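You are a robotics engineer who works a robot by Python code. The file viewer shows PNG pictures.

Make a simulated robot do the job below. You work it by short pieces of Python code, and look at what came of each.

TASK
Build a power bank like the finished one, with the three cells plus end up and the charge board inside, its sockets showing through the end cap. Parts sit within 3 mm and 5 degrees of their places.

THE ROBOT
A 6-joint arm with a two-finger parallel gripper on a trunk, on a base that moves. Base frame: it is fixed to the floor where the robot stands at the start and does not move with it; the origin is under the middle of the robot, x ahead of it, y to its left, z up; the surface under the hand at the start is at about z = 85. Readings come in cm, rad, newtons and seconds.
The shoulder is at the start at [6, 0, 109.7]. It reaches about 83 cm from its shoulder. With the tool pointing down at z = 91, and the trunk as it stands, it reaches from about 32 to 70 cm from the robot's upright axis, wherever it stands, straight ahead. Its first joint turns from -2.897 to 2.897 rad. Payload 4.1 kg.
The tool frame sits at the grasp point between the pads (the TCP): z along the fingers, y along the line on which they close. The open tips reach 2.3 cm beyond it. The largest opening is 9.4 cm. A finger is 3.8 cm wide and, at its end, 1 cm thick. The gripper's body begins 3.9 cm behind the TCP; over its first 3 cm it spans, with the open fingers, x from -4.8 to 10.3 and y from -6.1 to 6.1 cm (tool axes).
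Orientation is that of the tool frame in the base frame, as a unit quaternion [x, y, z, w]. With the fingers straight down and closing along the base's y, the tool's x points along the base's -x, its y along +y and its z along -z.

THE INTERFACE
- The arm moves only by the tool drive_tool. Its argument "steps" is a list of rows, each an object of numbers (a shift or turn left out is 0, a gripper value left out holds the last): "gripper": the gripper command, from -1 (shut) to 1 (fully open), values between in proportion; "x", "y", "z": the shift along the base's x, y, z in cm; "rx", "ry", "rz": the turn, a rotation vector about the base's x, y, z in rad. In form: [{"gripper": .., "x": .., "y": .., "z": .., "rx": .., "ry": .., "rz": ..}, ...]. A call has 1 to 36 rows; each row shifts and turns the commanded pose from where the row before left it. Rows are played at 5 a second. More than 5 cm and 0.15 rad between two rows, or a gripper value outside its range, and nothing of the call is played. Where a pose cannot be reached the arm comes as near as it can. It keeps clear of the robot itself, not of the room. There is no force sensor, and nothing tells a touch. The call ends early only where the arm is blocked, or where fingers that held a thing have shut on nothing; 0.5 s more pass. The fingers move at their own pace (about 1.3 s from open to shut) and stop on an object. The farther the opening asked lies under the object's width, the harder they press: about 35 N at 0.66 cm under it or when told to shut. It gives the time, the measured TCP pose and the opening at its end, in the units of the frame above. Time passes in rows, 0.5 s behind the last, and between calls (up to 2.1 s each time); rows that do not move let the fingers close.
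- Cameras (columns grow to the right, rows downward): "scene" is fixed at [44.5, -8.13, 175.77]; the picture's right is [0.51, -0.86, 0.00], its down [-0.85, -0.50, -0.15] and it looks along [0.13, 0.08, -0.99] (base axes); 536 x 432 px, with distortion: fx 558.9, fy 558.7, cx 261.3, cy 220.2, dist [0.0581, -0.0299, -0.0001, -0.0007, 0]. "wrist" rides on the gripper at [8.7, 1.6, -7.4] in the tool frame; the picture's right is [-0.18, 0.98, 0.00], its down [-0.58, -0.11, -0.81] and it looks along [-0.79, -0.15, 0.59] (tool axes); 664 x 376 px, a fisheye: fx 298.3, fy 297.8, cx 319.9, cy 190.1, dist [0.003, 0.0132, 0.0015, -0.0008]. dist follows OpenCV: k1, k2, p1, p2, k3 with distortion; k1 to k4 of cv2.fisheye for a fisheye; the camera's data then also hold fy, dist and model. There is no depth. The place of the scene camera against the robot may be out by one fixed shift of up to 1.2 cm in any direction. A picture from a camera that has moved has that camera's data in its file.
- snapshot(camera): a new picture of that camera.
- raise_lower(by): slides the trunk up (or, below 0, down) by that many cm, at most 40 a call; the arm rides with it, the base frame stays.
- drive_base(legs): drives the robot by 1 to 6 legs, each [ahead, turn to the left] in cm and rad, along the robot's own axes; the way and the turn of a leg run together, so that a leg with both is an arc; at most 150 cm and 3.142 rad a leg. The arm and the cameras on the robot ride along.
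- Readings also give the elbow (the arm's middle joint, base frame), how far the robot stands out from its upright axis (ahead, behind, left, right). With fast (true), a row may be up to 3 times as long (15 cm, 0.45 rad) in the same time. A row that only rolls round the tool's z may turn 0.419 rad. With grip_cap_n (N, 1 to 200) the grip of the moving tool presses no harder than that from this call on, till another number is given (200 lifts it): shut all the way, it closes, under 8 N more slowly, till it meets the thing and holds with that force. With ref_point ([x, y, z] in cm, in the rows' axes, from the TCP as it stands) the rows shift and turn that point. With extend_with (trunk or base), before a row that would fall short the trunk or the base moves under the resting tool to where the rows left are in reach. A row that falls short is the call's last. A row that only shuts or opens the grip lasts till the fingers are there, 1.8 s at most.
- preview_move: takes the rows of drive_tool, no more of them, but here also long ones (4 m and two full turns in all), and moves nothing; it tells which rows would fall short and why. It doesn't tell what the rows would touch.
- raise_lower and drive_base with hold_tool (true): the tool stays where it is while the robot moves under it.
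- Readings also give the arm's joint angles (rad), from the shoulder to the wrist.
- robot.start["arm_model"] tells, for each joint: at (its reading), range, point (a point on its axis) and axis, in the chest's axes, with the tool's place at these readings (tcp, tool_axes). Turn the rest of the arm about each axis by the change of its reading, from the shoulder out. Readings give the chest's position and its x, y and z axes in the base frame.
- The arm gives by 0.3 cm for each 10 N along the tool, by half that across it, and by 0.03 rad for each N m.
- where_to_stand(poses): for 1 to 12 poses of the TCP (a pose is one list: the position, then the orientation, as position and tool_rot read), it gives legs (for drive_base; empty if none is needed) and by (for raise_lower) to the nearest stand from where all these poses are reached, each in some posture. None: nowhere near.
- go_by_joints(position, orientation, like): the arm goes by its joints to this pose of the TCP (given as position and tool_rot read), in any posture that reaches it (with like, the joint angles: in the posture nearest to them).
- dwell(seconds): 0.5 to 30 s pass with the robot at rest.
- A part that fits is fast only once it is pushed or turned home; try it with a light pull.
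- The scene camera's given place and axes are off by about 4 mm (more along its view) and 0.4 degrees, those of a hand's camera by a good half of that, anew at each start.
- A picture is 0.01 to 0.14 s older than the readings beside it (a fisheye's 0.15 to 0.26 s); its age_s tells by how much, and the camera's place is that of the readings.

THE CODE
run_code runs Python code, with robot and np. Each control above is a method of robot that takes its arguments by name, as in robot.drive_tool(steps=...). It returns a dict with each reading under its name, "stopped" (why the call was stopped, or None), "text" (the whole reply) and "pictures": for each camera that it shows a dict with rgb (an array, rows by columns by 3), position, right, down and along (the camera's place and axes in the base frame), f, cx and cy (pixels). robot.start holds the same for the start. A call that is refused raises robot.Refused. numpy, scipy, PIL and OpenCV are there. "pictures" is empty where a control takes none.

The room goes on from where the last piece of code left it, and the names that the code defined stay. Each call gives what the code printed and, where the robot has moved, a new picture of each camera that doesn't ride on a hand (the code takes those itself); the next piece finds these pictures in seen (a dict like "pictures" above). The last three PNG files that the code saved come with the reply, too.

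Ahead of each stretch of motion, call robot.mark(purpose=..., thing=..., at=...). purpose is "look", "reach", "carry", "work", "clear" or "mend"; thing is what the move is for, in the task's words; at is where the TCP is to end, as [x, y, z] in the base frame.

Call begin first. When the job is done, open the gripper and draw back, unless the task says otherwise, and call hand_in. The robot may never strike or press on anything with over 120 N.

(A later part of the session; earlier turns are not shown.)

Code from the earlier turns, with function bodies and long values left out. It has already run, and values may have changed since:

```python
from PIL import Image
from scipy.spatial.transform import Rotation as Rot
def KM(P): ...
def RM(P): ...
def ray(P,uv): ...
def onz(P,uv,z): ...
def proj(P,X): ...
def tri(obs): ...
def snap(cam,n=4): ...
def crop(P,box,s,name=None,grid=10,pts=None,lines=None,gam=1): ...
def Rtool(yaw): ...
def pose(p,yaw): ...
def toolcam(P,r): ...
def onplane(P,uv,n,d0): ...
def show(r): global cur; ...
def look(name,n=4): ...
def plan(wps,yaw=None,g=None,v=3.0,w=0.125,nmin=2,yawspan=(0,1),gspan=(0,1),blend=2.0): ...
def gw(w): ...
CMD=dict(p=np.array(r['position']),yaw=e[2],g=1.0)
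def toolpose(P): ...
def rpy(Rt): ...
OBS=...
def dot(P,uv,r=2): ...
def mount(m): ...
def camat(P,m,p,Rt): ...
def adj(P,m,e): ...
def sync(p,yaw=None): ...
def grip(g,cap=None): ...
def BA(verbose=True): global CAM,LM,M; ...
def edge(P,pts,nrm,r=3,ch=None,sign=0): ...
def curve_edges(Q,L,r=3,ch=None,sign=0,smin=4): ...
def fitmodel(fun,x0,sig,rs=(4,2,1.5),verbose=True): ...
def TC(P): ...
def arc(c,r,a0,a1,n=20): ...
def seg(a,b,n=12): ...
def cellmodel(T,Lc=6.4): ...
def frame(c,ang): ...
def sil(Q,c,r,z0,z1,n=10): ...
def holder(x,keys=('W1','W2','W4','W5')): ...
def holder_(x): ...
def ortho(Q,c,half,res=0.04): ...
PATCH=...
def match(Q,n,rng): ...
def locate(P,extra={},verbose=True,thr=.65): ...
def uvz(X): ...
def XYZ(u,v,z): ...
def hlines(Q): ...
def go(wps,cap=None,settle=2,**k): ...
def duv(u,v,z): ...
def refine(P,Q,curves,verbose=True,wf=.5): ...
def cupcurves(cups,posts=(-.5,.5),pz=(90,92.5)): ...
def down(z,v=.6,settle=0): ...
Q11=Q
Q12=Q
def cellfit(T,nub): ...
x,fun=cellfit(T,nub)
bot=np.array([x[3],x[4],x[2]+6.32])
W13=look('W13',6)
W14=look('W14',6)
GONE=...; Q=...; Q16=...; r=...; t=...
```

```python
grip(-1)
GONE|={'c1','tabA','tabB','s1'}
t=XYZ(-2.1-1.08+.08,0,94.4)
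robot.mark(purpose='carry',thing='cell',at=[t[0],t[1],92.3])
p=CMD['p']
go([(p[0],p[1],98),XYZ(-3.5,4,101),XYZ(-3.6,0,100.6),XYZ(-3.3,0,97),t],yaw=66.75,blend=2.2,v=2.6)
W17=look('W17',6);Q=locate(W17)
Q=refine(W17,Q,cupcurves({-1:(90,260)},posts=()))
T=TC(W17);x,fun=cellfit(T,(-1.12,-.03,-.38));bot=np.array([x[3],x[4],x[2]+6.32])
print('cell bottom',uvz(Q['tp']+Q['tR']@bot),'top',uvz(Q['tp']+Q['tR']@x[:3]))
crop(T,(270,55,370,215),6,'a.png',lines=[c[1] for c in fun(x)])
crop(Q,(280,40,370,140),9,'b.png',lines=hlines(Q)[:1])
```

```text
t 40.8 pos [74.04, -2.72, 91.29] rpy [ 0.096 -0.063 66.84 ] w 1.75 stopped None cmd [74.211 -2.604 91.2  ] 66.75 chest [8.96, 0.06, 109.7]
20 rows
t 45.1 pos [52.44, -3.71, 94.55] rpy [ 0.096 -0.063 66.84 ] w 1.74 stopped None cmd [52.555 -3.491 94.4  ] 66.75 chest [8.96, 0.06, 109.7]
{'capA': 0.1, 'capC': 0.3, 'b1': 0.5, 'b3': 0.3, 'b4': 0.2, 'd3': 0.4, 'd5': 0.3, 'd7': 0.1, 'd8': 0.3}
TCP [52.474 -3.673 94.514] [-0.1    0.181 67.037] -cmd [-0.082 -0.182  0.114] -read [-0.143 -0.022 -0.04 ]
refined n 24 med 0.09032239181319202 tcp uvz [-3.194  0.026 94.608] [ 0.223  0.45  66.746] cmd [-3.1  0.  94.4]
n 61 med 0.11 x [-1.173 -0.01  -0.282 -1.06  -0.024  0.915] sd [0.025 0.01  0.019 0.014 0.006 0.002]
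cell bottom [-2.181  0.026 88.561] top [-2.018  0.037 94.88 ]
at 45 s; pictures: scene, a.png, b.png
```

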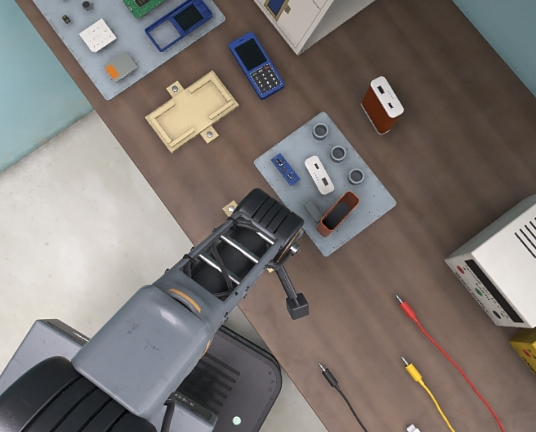

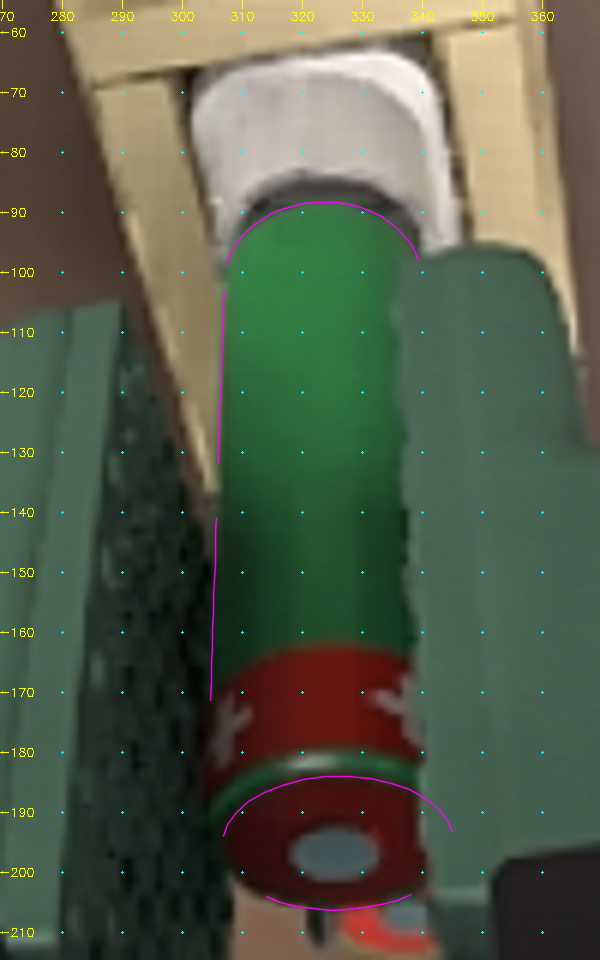

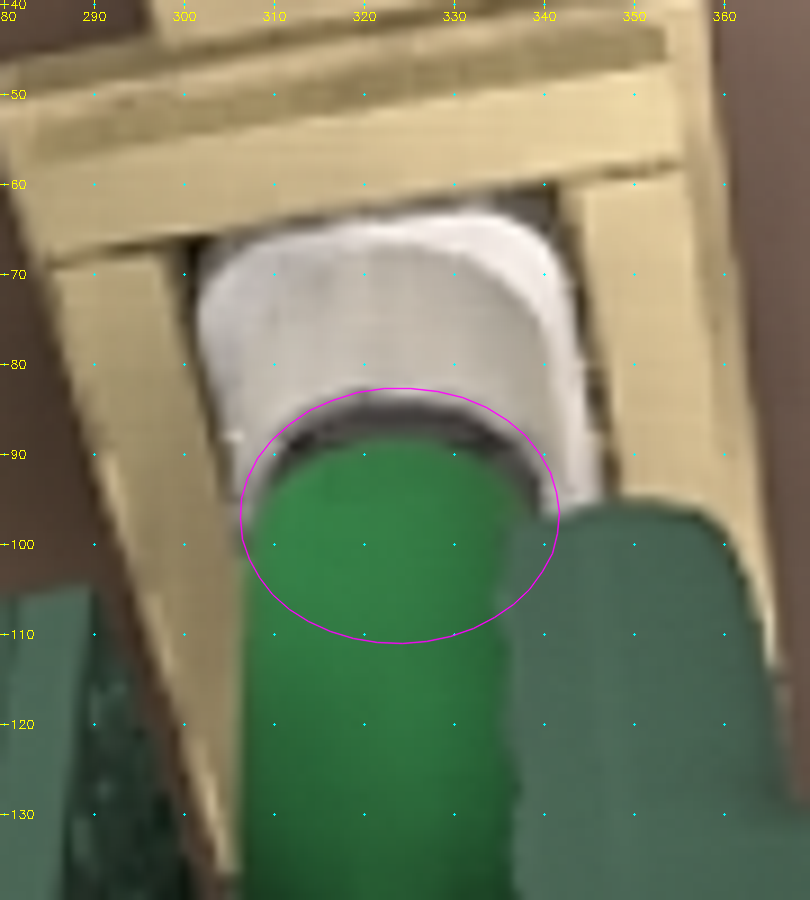

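```python
t=CMD['p']+duv(.05,-.02,0)
r=go([(t[0],t[1],94.1),(t[0],t[1],93.3)],v=.5,settle=0,blend=.1)
if r['position'][2]-93.3<.4:
    r=down(91.85)
    if r['position'][2]<92.55:
        robot.mark(purpose='clear',thing='cell',at=[t[0],t[1],98])
        grip(gw(3.6))
W18=look('W18',6);Q=locate(W18);Q18=Q
crop(Q,(0,0,664,376),2,'a.png',grid=0,pts=proj(Q,[XYZ(-2.1,0,92.75),XYZ(0,0,92.75)]))
crop(Q16,(445,10,520,125),9,'b.png',gam=.7)
crop(Q11,(370,0,505,170),7,'c.png',gam=.8)
```

```text
3 rows
t 46.0 pos [52.55, -3.53, 93.56] rpy [ 0.254 -0.031 66.84 ] w 1.74 stopped None cmd [52.557 -3.437 93.3  ] 66.75 chest [8.98, 0.06, 109.7]
4 rows
t 47.0 pos [52.55, -3.51, 92.44] rpy [ 0.033 -0.159 66.744] w 1.74 stopped None cmd [52.557 -3.437 91.85 ] 66.75 chest [9.03, -0.03, 109.69]
t 47.9 pos [52.5, -3.47, 92.07] rpy [ 0.128 -0.222 66.84 ] w 3.61 stopped None cmd [52.557 -3.437 91.85 ] 66.75 chest [8.91, 0.12, 109.58]
{'capA': 0.1, 'capC': 0.1, 'b3': 0.2, 'b4': 0.5, 'd4': 0.8, 'd7': 0.1, 'd8': 0.3}
TCP [52.501 -3.475 92.   ] [-0.066  0.089 66.843] -cmd [-0.056 -0.038  0.15 ] -read [-0.008 -0.092  0.07 ]
at 48 s; pictures: scene, a.png, b.png, c.png
```

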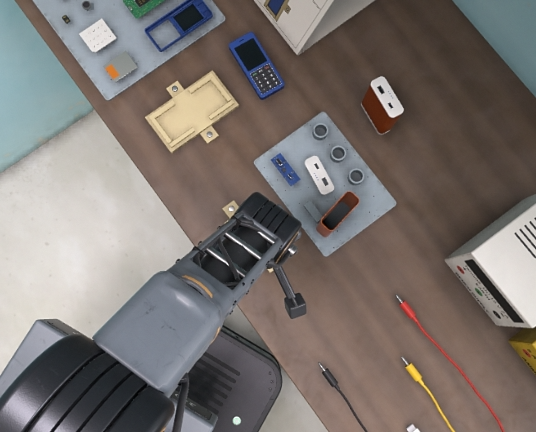

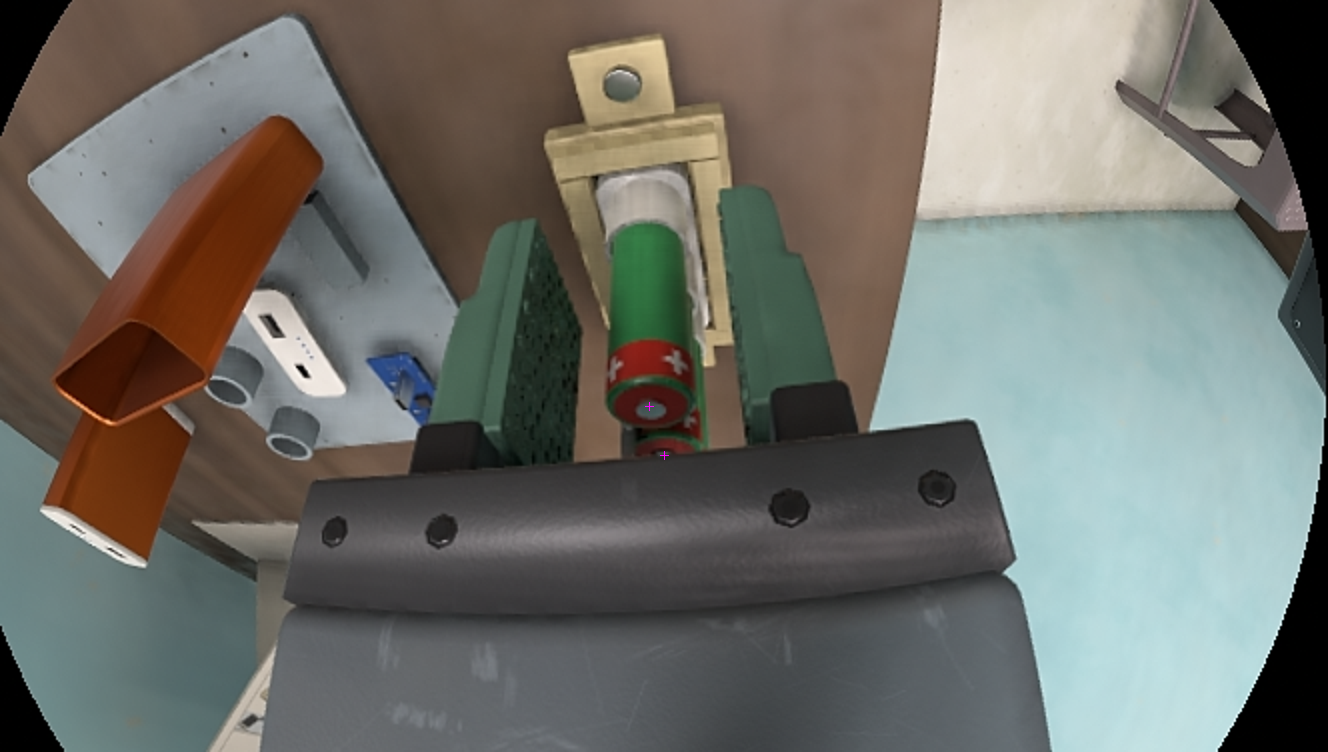

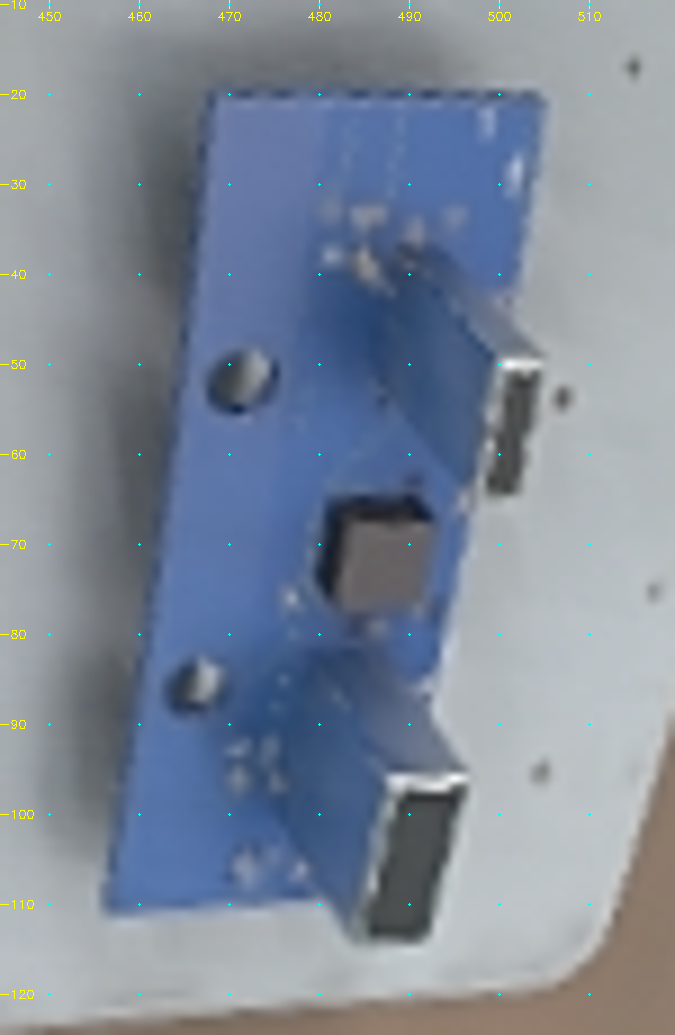

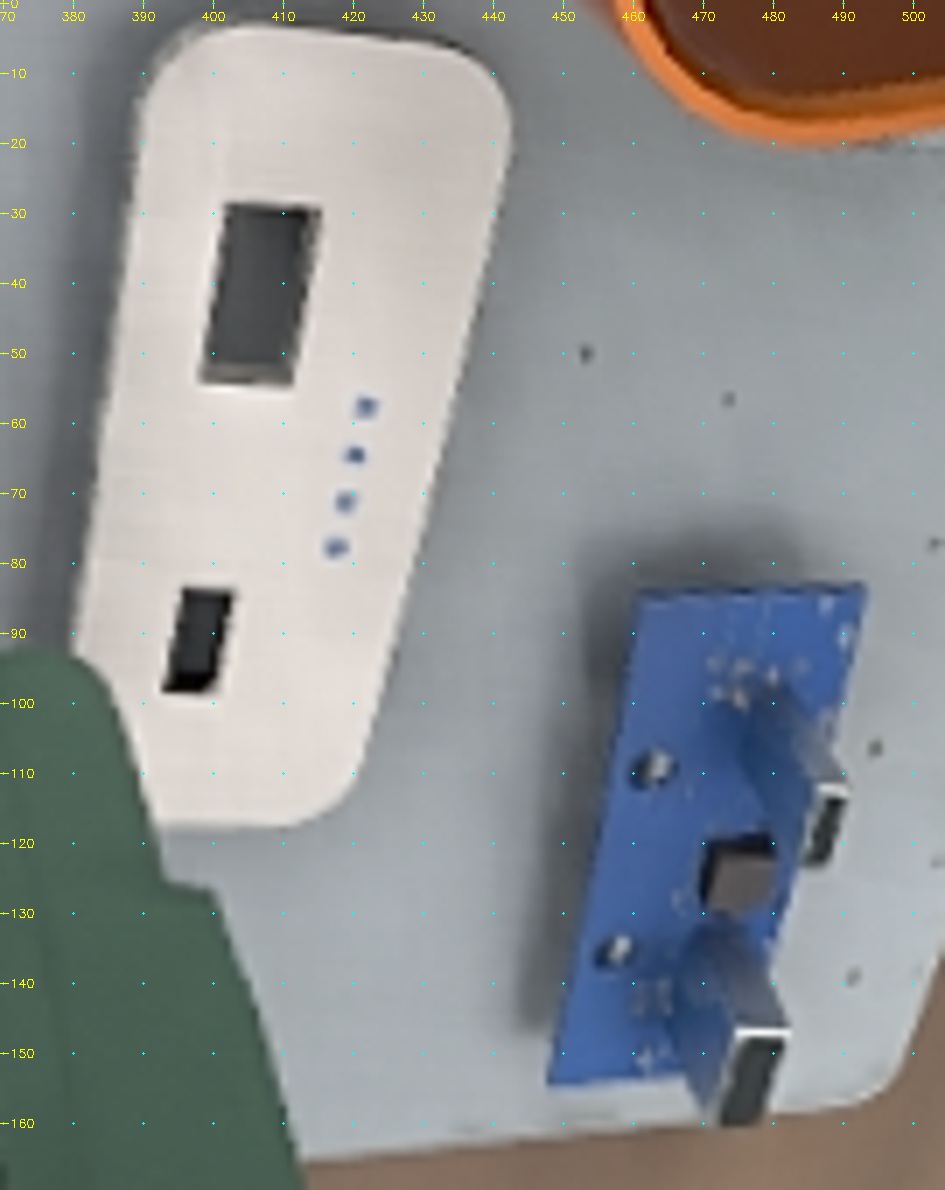

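```python
def rect(cx,cy,a,b,z,n=10,m=.12):
    return [seg((cx-a+m,cy-b,z),(cx+a-m,cy-b,z),n),seg((cx+a,cy-b+m,z),(cx+a,cy+b-m,z),max(3,n//2)),seg((cx+a-m,cy+b,z),(cx-a+m,cy+b,z),n),seg((cx-a,cy+b-m,z),(cx-a,cy-b+m,z),max(3,n//2))]
def rrect(a,b,r,z,n=14):
    return [seg((-a+r,-b,z),(a-r,-b,z),n),arc((a-r,-b+r,z),r,-90,0,5),seg((a,-b+r,z),(a,b-r,z),5),arc((a-r,b-r,z),r,0,90,5),seg((a-r,b,z),(-a+r,b,z),n),arc((-a+r,b-r,z),r,90,180,5),seg((-a,b-r,z),(-a,-b+r,z),5),arc((-a+r,-b+r,z),r,180,270,5)]
VB=[Q11,Q16,Q12,CAM['W4'],CAM['W5'],CAM['W1'],CAM['W2']]
def board(x,V=None):
    F=frame(x[:2],x[2]);z,a,b,hu,hv,hr=x[3:9];out=[]
    for Q in V or VB:
        o=Rot.from_euler('z',-x[2],degrees=True).apply(Q['position']-np.array([x[0],x[1],0]))
        vis=[o[1]<-b,o[0]>a,o[1]>b,o[0]<-a]
        for L,v in zip(rect(0,0,a,b,z,14),vis): out.append((Q,F(L-np.array([0,0,x[9]*v])),(-1,0,1)))
        if Q is Q11 or Q is Q16:
            for s in(-1,1): out.append((Q,F(arc((s*hu,-hv,z),hr,0,340,12)),(-1,0,1)))
    return out
BX=fitmodel(board,[66.03,.11,66.3,85.98,2.82,1.0,1.05,.65,.2,.16],[.1,.1,2,.1,.1,.1,.05,.05,.05,.03],rs=(2,1.5,1.2))
def cap(x,V=None):
    F=frame(x[:2],x[2]);z,a,b,r=x[3:7];out=[]
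    for Q in V or [Q11,Q16,Q12,CAM['W4'],CAM['W5'],CAM['W1']]:
        o=Rot.from_euler('z',-x[2],degrees=True).apply(Q['position']-np.array([x[0],x[1],0]))
        for L in rrect(a,b,r,z):
            t=np.gradient(L,axis=0);n=np.c_[t[:,1],-t[:,0]];v=((o-L)[:,:2]*n).sum(1)>0
            if v.all() or not v.any(): out.append((Q,F(L-np.outer(v,[0,0,x[7]]))))
        for L in rect(x[8],x[9],x[10],x[11],z,6,.08)+rect(x[12],x[9],x[13],x[14],z,6,.08):out.append((Q,F(L)))
    return out
CX=fitmodel(cap,[68.1,-5.4,58.3,85.9,3.4,1.22,.65,.2,-1.3,-.18,.72,.32,1.65,.5,.2],[.1,.1,2,.1,.1,.1,.1,.1]+[.1]*7,rs=(3,2,1.5,1.2))
a=crop(Q16,(445,10,520,125),7,lines=[c[1] for c in board(BX,[Q16])]);b=crop(Q11,(370,0,450,115),7,lines=[c[1] for c in cap(CX,[Q11])])
Image.fromarray(np.hstack([a,b])).save('a.png')
Rb=Rot.from_euler('z',-BX[2],degrees=True)
for n,o in(('A',[(Q16,(490.2,105.3)),(Q11,(476.7,154))]),('C',[(Q16,(501.1,57.3)),(Q11,(487.3,118))])):
    X,rr=tri(o+[(CAM[k],v) for k,v in OBS['usb'+n].items()]);print(n,Rb.apply(X-np.array([BX[0],BX[1],BX[3]])),rr)
print(uvz([*BX[:2],0]),uvz([*CX[:2],0]),[uvz(p) for p in frame(CX[:2],CX[2])([(3.4,1.2,0),(2,1.2,0)])])
```

```text
n 313 med 0.16 x [66.06   0.075 66.754 85.994  2.825  1.021  1.054  0.631  0.185 -0.031] sd [0.003 0.005 0.08  0.009 0.008 0.006 0.005 0.006 0.003 0.018]
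n 457 med 0.11 x [68.094 -5.211 57.583 85.9    3.323  1.235  0.699  0.058 -1.394 -0.301  0.691  0.329  1.502  0.485  0.205] sd [0.003 0.003 0.055 0.004 0.004 0.003 0.016 0.011 0.007 0.003 0.005 0.004 0.007 0.005 0.003]
A [1.393 0.297 1.366] [array([-0.2,  0.2]), array([-0., -0.]), array([0.3, 0. ]), array([-0. , -0.2]), array([0.1, 0.1]), array([ 0.3, -0.2]), array([0.1, 0.3])]
C [-1.549  0.286  1.384] [array([ 0.1, -0.2]), array([ 0.2, -0.4]), array([ 0. , -0.2]), array([ 0.1, -0.1]), array([0.1, 0.2]), array([ 0.1, -0.3]), array([-0.3,  0.1])]
[ 5.506 11.     0.   ] [ 1.453 14.956  0.   ] [array([ 5.   , 14.313,  0.   ]), array([ 3.618, 14.09 ,  0.   ])]
at 48 s; pictures: a.png
```

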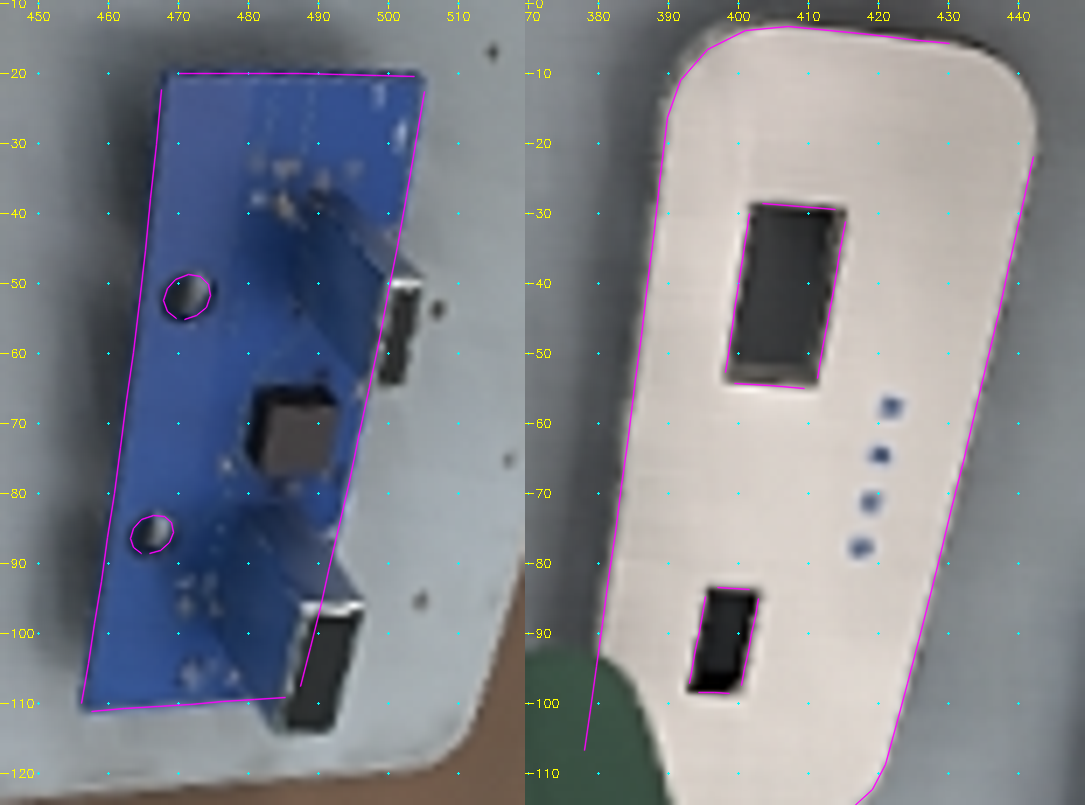

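```python
GONE|={'cup3'}
robot.mark(purpose='reach',thing='charge board',at=[66.06,0.08,87.85])
p=CMD['p'];c=np.array([BX[0]+.05,BX[1]+.07,0])
go([(p[0],p[1],98.4),(c[0],c[1],96),(c[0],c[1],88.0)],yaw=66.75,g=gw(3.1),gspan=(.3,.5),blend=2.0,v=2.6)
W19=look('W19',6);GONE-={'tabA','tabB','s1'};Q=locate(W19);Q19=Q
BX2=fitmodel(lambda x:board(np.r_[x,BX[4:]],[Q]),BX[:4],[.1,.1,1,.03],rs=(2,1.5))
print('board in tool',Q['tR'].T@(np.array([BX2[0],BX2[1],BX2[3]])-Q['tp']))
crop(Q,(0,0,664,376),2,'a.png',grid=0)
crop(Q,(260,50,390,200),7,'b.png',lines=[c[1] for c in board(np.r_[BX2,BX[4:]],[Q])])
```

```text
16 rows
t 51.2 pos [65.95, -0.05, 88.13] rpy [ 0.096 -0.063 66.84 ] w 3.0 stopped None cmd [66.11   0.145 88.   ] 66.75 chest [8.9, 0.13, 109.58]
{'s1': 0.4, 'tabA': 0.1, 'tabB': 0.3, 'capA': 0.3, 'capC': 0.4, 'b1': 0.9, 'b3': 0.8, 'b4': 0.6, 'd1': 0.4, 'd5': 0.1}
TCP [66.101  0.029 87.973] [ 0.276  0.604 66.755] -cmd [-0.008 -0.115 -0.027] -read [-0.105  0.029  0.037]
n 40 med 0.2 x [66.103  0.133 66.792 85.891] sd [0.011 0.015 0.123 0.021]
board in tool [-0.118  0.029  2.081]
at 51 s; pictures: scene, a.png, b.png
```

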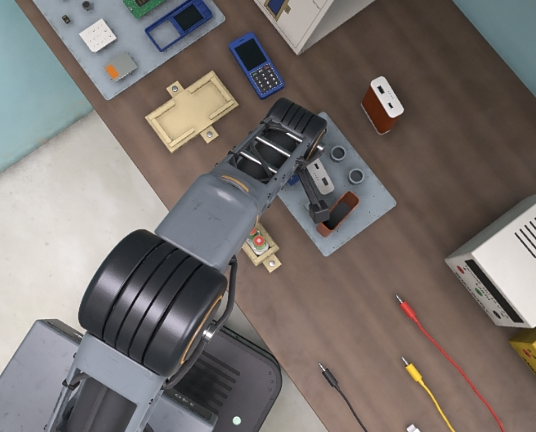

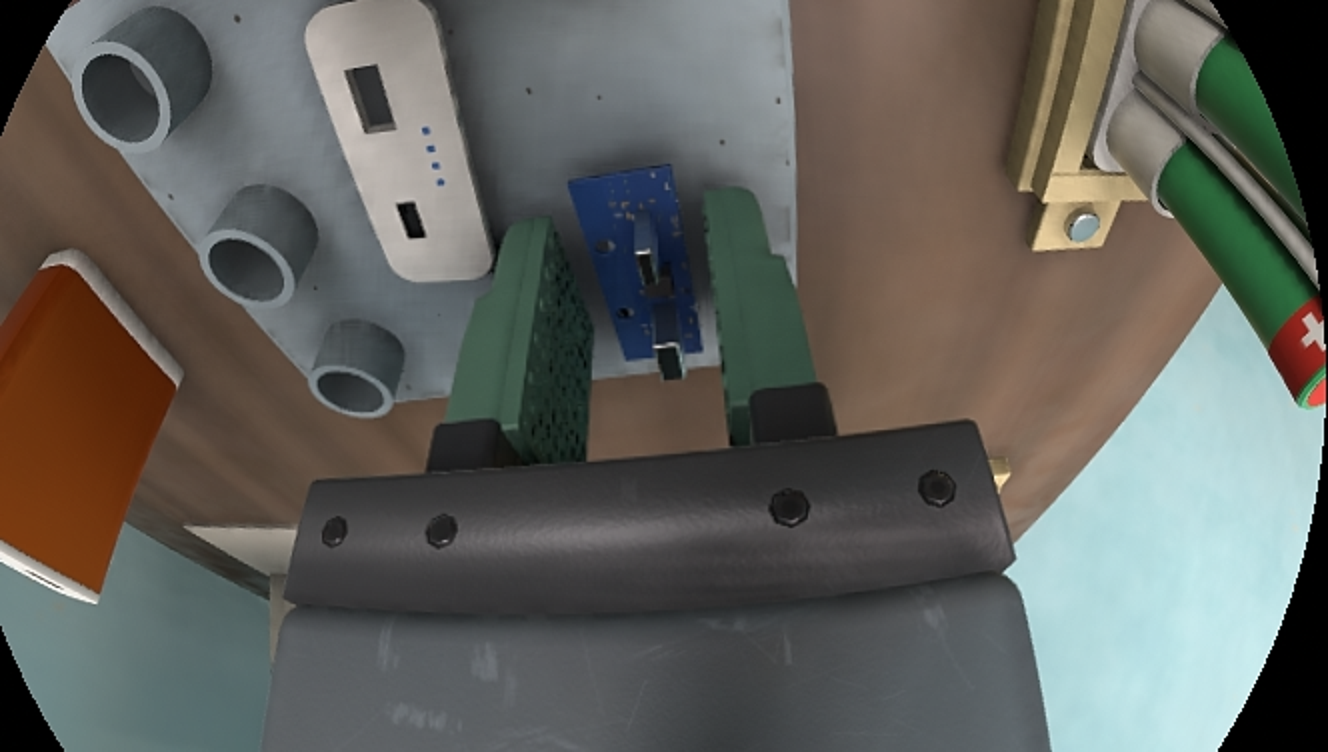

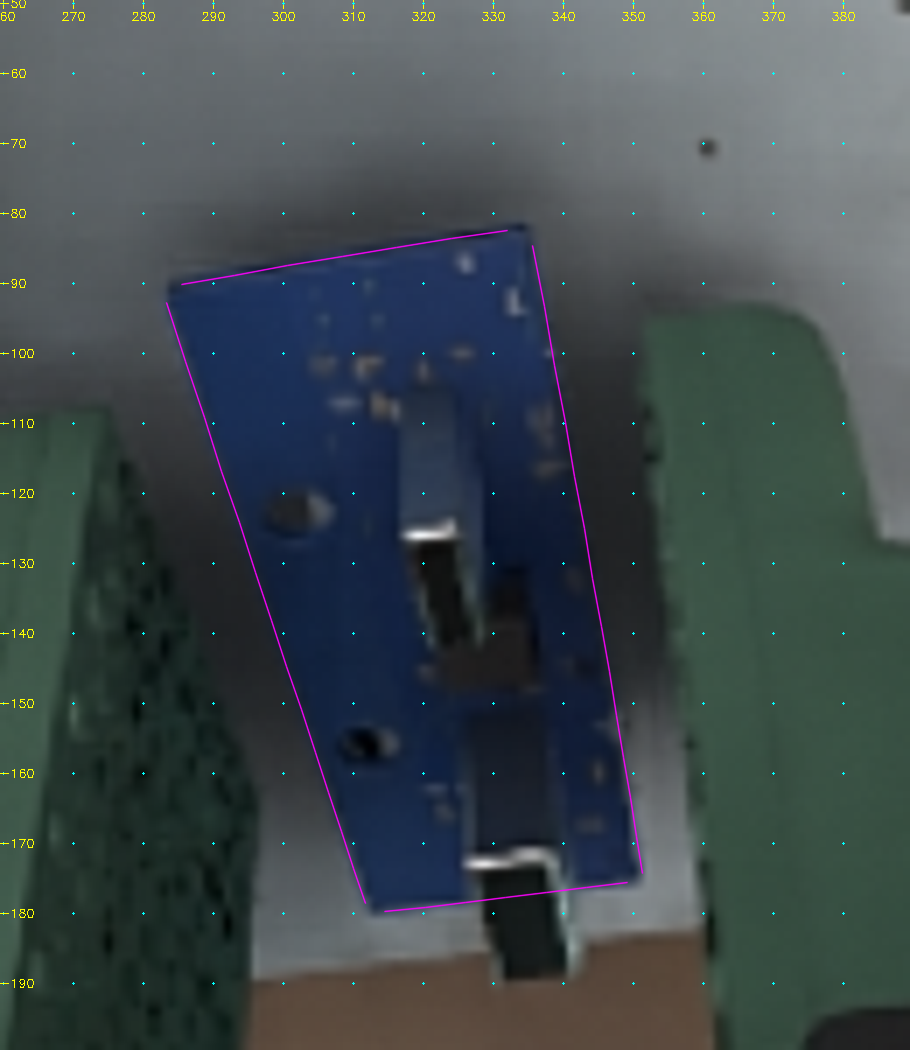

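```python
go([CMD['p']+duv(.05,-.02,-.22)],settle=0)
grip(-1,cap=18)
W20=look('W20',6);T=TC(W20)
def boardT(x,T,holes=True):
    R=Rot.from_rotvec(np.radians(x[3:6])).as_matrix()@np.diag([-1,1,-1.]);F=lambda L:L@R.T+x[:3]
    a,b,hu,hv,hr=BX[4:9];Ls=rect(0,0,a,b,0,14)
    out=[(T,F(Ls[0][:3])),(T,F(seg((-a+.1,-b,0),(-1.95,-b,0),8))),(T,F(seg((-a+.1,b,0),(-2.1,b,0),8))),(T,F(seg((-a,-b+.1,-.05),(-a,b-.1,-.05),14))),(T,F(seg((a,-b+.15,0),(a,-.35,0),6)))]
    if holes: out+=[(T,F(arc((s*hu,-hv,0),hr,0,340,14))) for s in(-1,1)]
    return out
bt=fitmodel(lambda x:boardT(x,T),[-.05,0,1.83,0,0,0],[.1,.05,.1,1,1,1],rs=(3,2,1.5))
crop(T,(260,50,390,200),7,'b.png',lines=[c[1] for c in boardT(bt,T)],gam=.7)
```

```text
2 rows
t 52.0 pos [66.15, 0.14, 87.79] rpy [ 0.159  0.033 66.84 ] w 3.0 stopped None cmd [66.111  0.199 87.78 ] 66.75 chest [8.91, 0.13, 109.58]
t 53.2 pos [66.15, 0.14, 87.78] rpy [ 0.159  0.033 66.84 ] w 1.97 stopped None cmd [66.111  0.199 87.78 ] 66.75 chest [8.9, 0.12, 109.58]
n 58 med 0.24 x [ 0.013 -0.04   1.869  0.316 -0.789  0.006] sd [0.024 0.009 0.029 0.604 0.199 0.168]
at 53 s; pictures: scene, b.png
```

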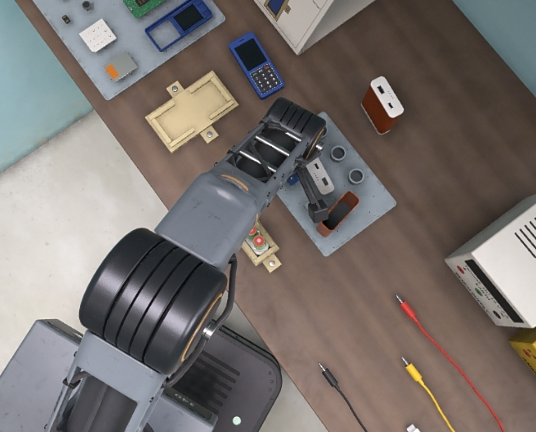

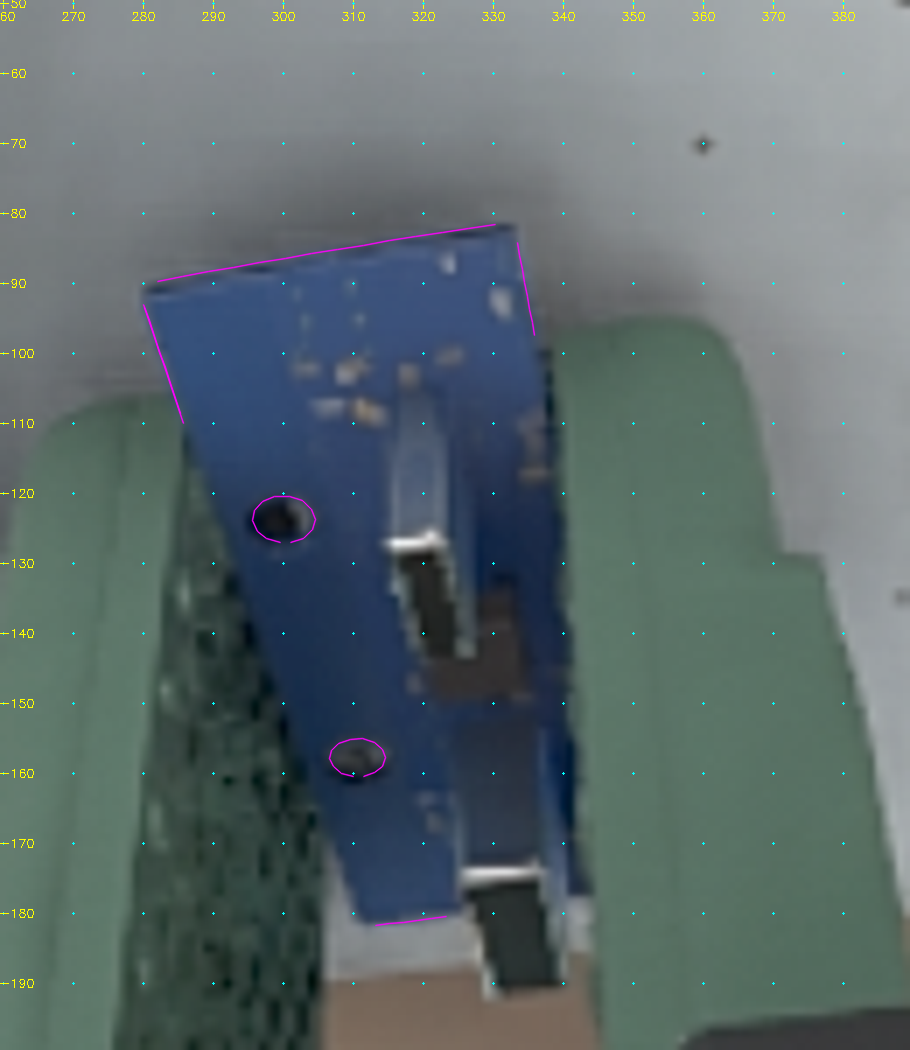

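```python
robot.mark(purpose='carry',thing='charge board',at=[53.78,-0.64,94.8])
p=CMD['p']
go([(p[0],p[1],92),XYZ(3.2,6.4,96.7),XYZ(1.6,3.3,96.7)],blend=2.0,v=2.2)
W21=look('W21',8);GONE|={'b1','b3','b4'};Q=locate(W21);Q21=Q
crop(Q,(0,0,664,376),2,'a.png',grid=0)
crop(Q,(270,0,430,190),6,'b.png',lines=hlines(Q),pts=proj(Q,[LM['p1'],LM['p2']]+[XYZ(i*2.1,0,92.78) for i in(-1,0,1)]))
```

```text
11 rows
t 55.5 pos [57.43, -0.49, 96.86] rpy [ 0.159  0.033 66.84 ] w 1.97 stopped None cmd [57.442 -0.475 96.7  ] 66.75 chest [8.9, 0.13, 109.58]
{'tabA': 0.1, 'capA': 0.4, 'capC': 0.1, 'd1': 0.2, 'd3': 0.1, 'd5': 0.3, 'd8': 0.1}
TCP [57.482 -0.567 96.752] [ 0.206  0.151 66.74 ] -cmd [ 0.04  -0.092  0.052] -read [-0.151  0.034 -0.005]
at 56 s; pictures: scene, a.png, b.png
```

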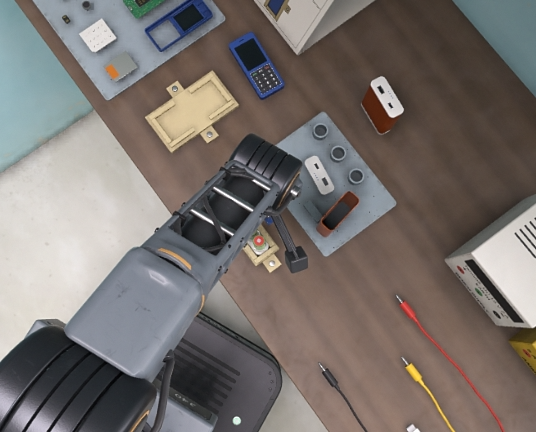

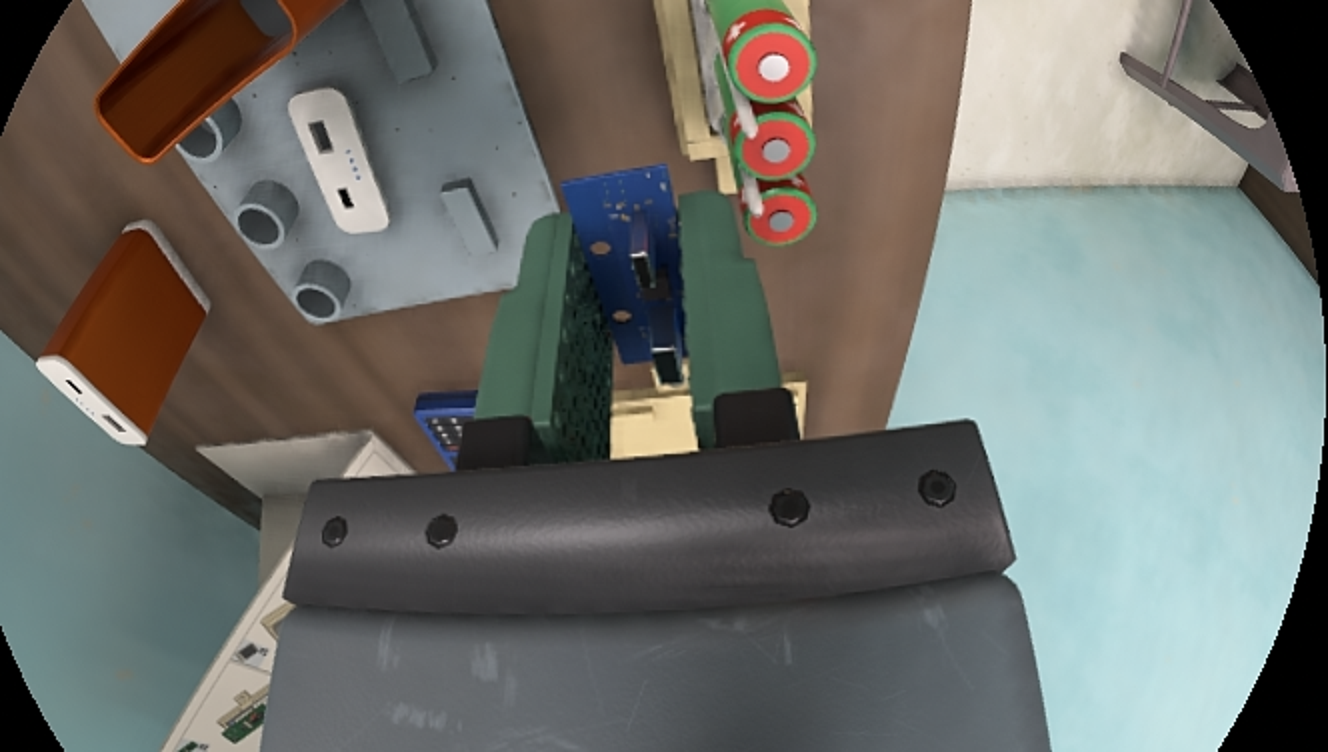

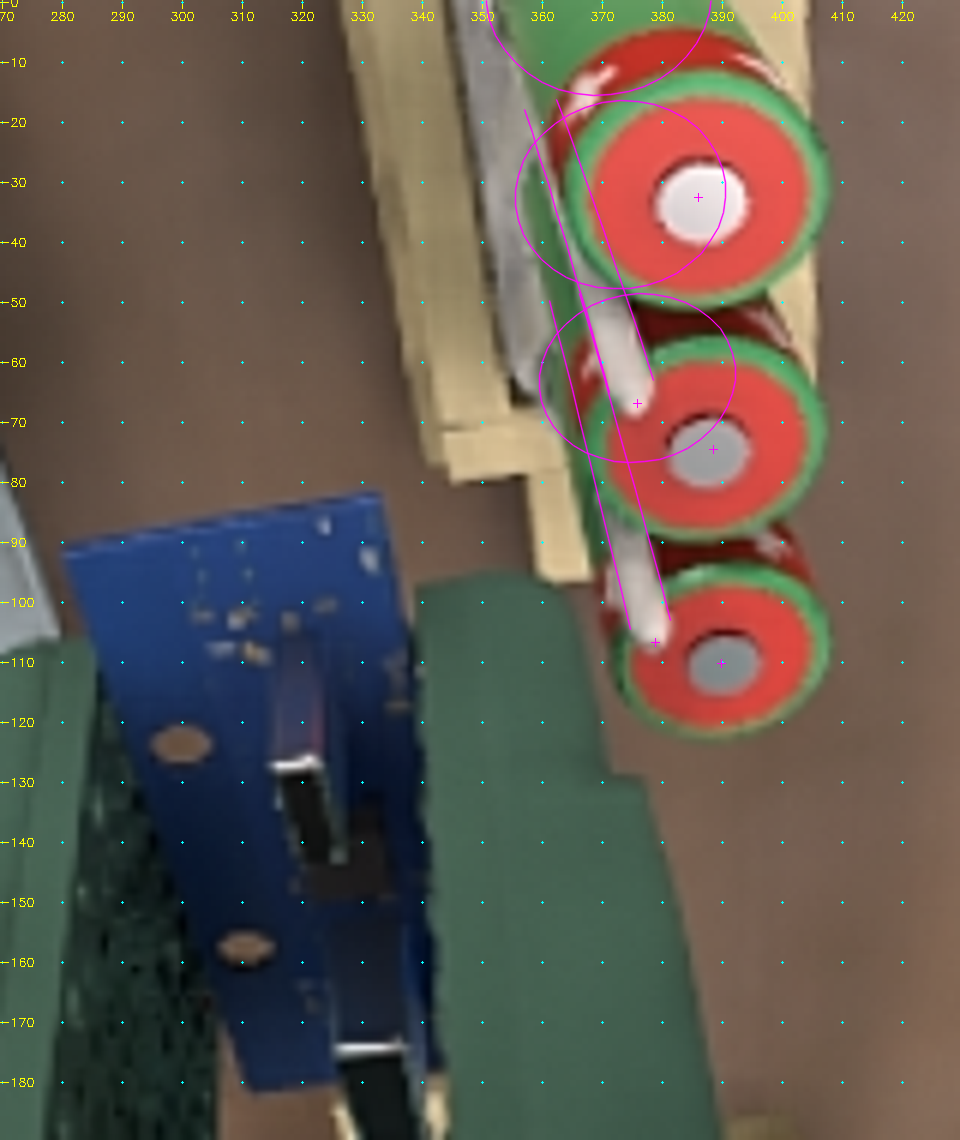

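```python
Q21=locate(W21,extra={'p2':(375.6,67.2),'p1':(378.7,106.8)});CAM['W21']=Q21
def addlm(n,k,uv,z,half):
    LM[n]=onz(CAM[k],uv,z)[0];OBS[n]={k:uv};PATCH[n]=half;print(n,uvz(LM[n]))
addlm('n3','W21',(386.5,33.6),92.78,.6)
print(uvz(onz(Q21,(387.8,75.3),92.78)[0]),uvz(onz(Q21,(390.3,110.5),92.78)[0]))
T=TC(W21);bt=fitmodel(lambda x:boardT(x,T),bt,[.1,.05,.1,1,1,1],rs=(2,1.5))
def holes(Q,bt):
    R=Rot.from_rotvec(np.radians(bt[3:6])).as_matrix()@np.diag([-1,1,-1.])
    return [uvz(Q['tp']+Q['tR']@(R@np.array([s*BX[6],-BX[7],-.04])+bt[:3])) for s in(-1,1)]
h=holes(Q21,bt);print(h,uvz(LM['p2']),uvz(LM['p1']))
PT=(uvz(LM['p2'])+uvz(LM['p1']))/2
d=PT-(h[0]+h[1])/2;t=CMD['p']+duv(d[0],d[1],d[2]+.35)
go([(t[0],t[1],96.6),t],v=1.5,blend=.5)
W22=look('W22',8);GONE|={'tabA','tabB','s1'};Q=locate(W22);Q22=Q
print(holes(Q,bt))
crop(Q,(260,0,380,190),6,'b.png',lines=hlines(Q)[3:5],pts=proj(Q,[LM['p1'],LM['p2'],LM['n3']]))
```

```text
{'tabA': 0.1, 'capA': 0.4, 'capC': 0.1, 'd1': 0.2, 'd3': 0.1, 'd5': 0.3, 'd8': 0.1, 'p2': 0.0, 'p1': 0.0}
TCP [57.47  -0.577 96.748] [ 0.176  0.088 66.746] -cmd [ 0.028 -0.102  0.048] -read [-0.163  0.024 -0.008]
n3 [-2.054 -0.023 92.78 ]
[ 0.027  0.027 92.78 ] [ 2.111 -0.028 92.78 ]
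n 66 med 0.1 x [ 0.007 -0.045  1.88   0.474 -0.545  0.213] sd [0.021 0.008 0.026 0.647 0.17  0.138]
[array([ 0.452,  4.033, 94.823]), array([ 2.56 ,  4.041, 94.84 ])] [-1.051  0.65  93.736] [ 1.04   0.642 93.723]
6 rows
t 56.8 pos [53.73, -0.46, 96.12] rpy [ 0.    0.   66.84] w 1.97 stopped None cmd [53.73  -0.525 95.948] 66.75 chest [8.89, 0.13, 109.58]
{'capA': 0.0, 'capC': 0.2, 'd3': 0.0, 'd4': 0.1, 'd5': 0.2, 'd6': 0.2, 'd8': 0.1}
TCP [53.725 -0.526 96.086] [-0.031  0.162 66.736] -cmd [-0.006 -0.001  0.139] -read [-0.149  0.054  0.103]
[array([-0.983,  0.578, 94.165]), array([ 1.125,  0.586, 94.179])]
at 57 s; pictures: scene, b.png
```

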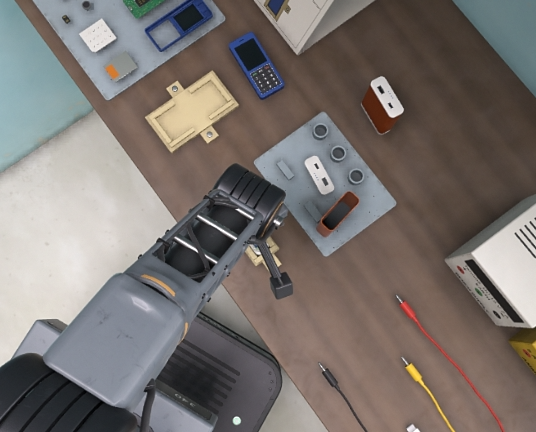

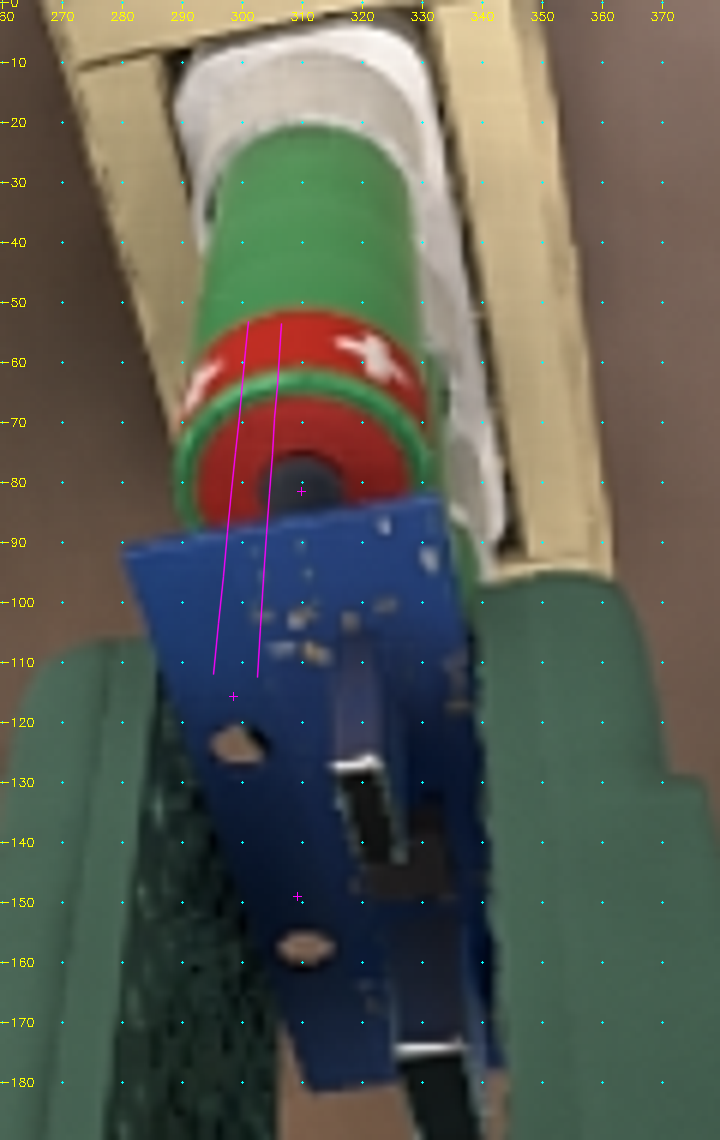

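```python
go([CMD['p']+duv(-.06,.04,-.45)])
W23=look('W23',8);Q=locate(W23)
print(holes(Q,bt))
crop(Q,(275,55,345,175),9,'b.png',pts=proj(Q,[LM['n3']]));print(proj(Q,[LM['p2'],LM['p1']]))
```

```text
4 rows
t 57.7 pos [53.79, -0.64, 95.83] rpy [ 0.159  0.033 66.84 ] w 1.97 stopped None cmd [53.744 -0.596 95.498] 66.75 chest [8.89, 0.13, 109.58]
{'capA': 0.1, 'capC': 0.1, 'd3': 0.0, 'd4': 0.1, 'd5': 0.5, 'd6': 0.0, 'd8': 0.1}
TCP [53.768 -0.717 95.664] [ 0.065 -0.046 66.845] -cmd [ 0.024 -0.12   0.166] -read [-0.096 -0.075 -0.038]
[array([-1.132,  0.692, 93.737]), array([ 0.976,  0.696, 93.759])]
[[301.483 124.385]
 [311.835 157.18 ]]
at 58 s; pictures: scene, b.png
```

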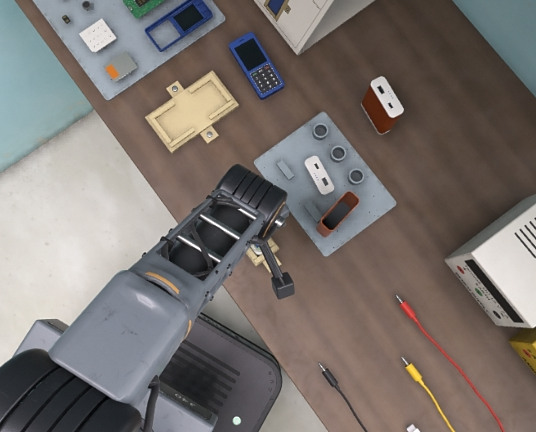

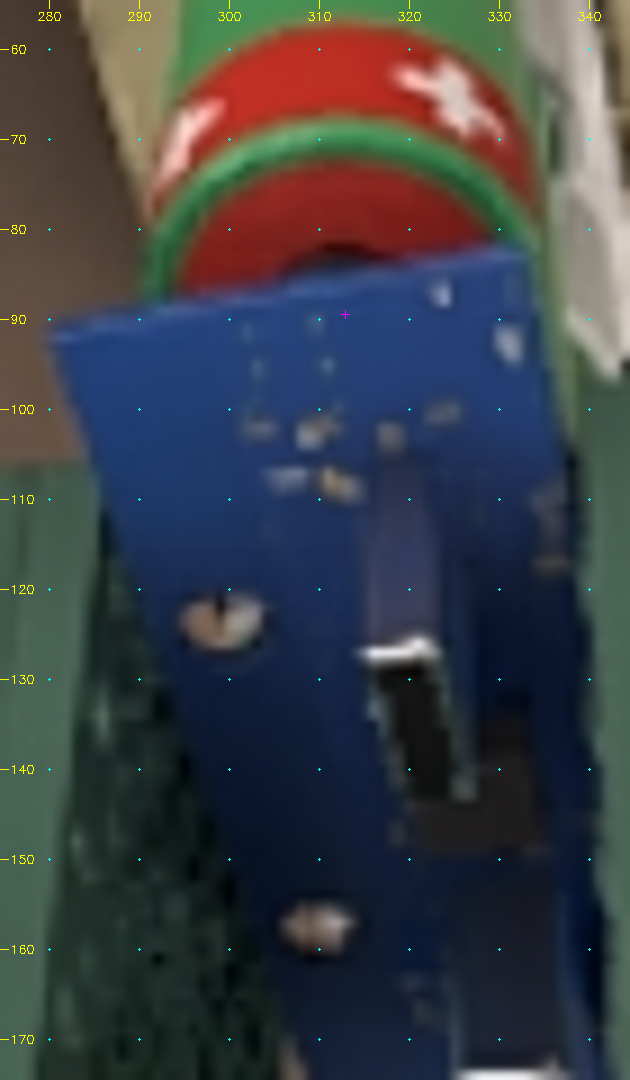

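```python
p=CMD['p'].copy()
go([p+duv(.03,-.055,-.15),p+duv(.03,-.06,-.85)],v=.3,blend=.05)
W24=look('W24',8);Q=locate(W24)
print(holes(Q,bt))
T=TC(W24);bt2=fitmodel(lambda x:boardT(x,T,False),bt,[.05,.05,.1,1,2,1],rs=(2,1.5))
crop(Q,(265,55,365,195),8,'b.png')
```

```text
6 rows
t 59.3 pos [53.69, -0.72, 95.04] rpy [-0.254  0.031 66.84 ] w 1.9 stopped None cmd [53.7   -0.545 94.648] 66.75 chest [8.87, 0.13, 109.58]
{'capA': 0.1, 'capC': 0.1, 'd3': 0.1, 'd4': 0.1, 'd5': 0.0, 'd6': 0.1, 'd8': 0.0}
TCP [53.72  -0.688 95.064] [-0.466  0.022 66.811] -cmd [ 0.019 -0.143  0.417] -read [-0.117 -0.067 -0.084]
[array([-1.128,  0.653, 93.146]), array([ 0.981,  0.658, 93.165])]
n 20 med 0.09 x [ 0.281 -0.067  1.604  0.224  0.004  0.377] sd [0.031 0.026 0.087 0.867 1.98  0.569]
at 59 s; pictures: scene, b.png
```

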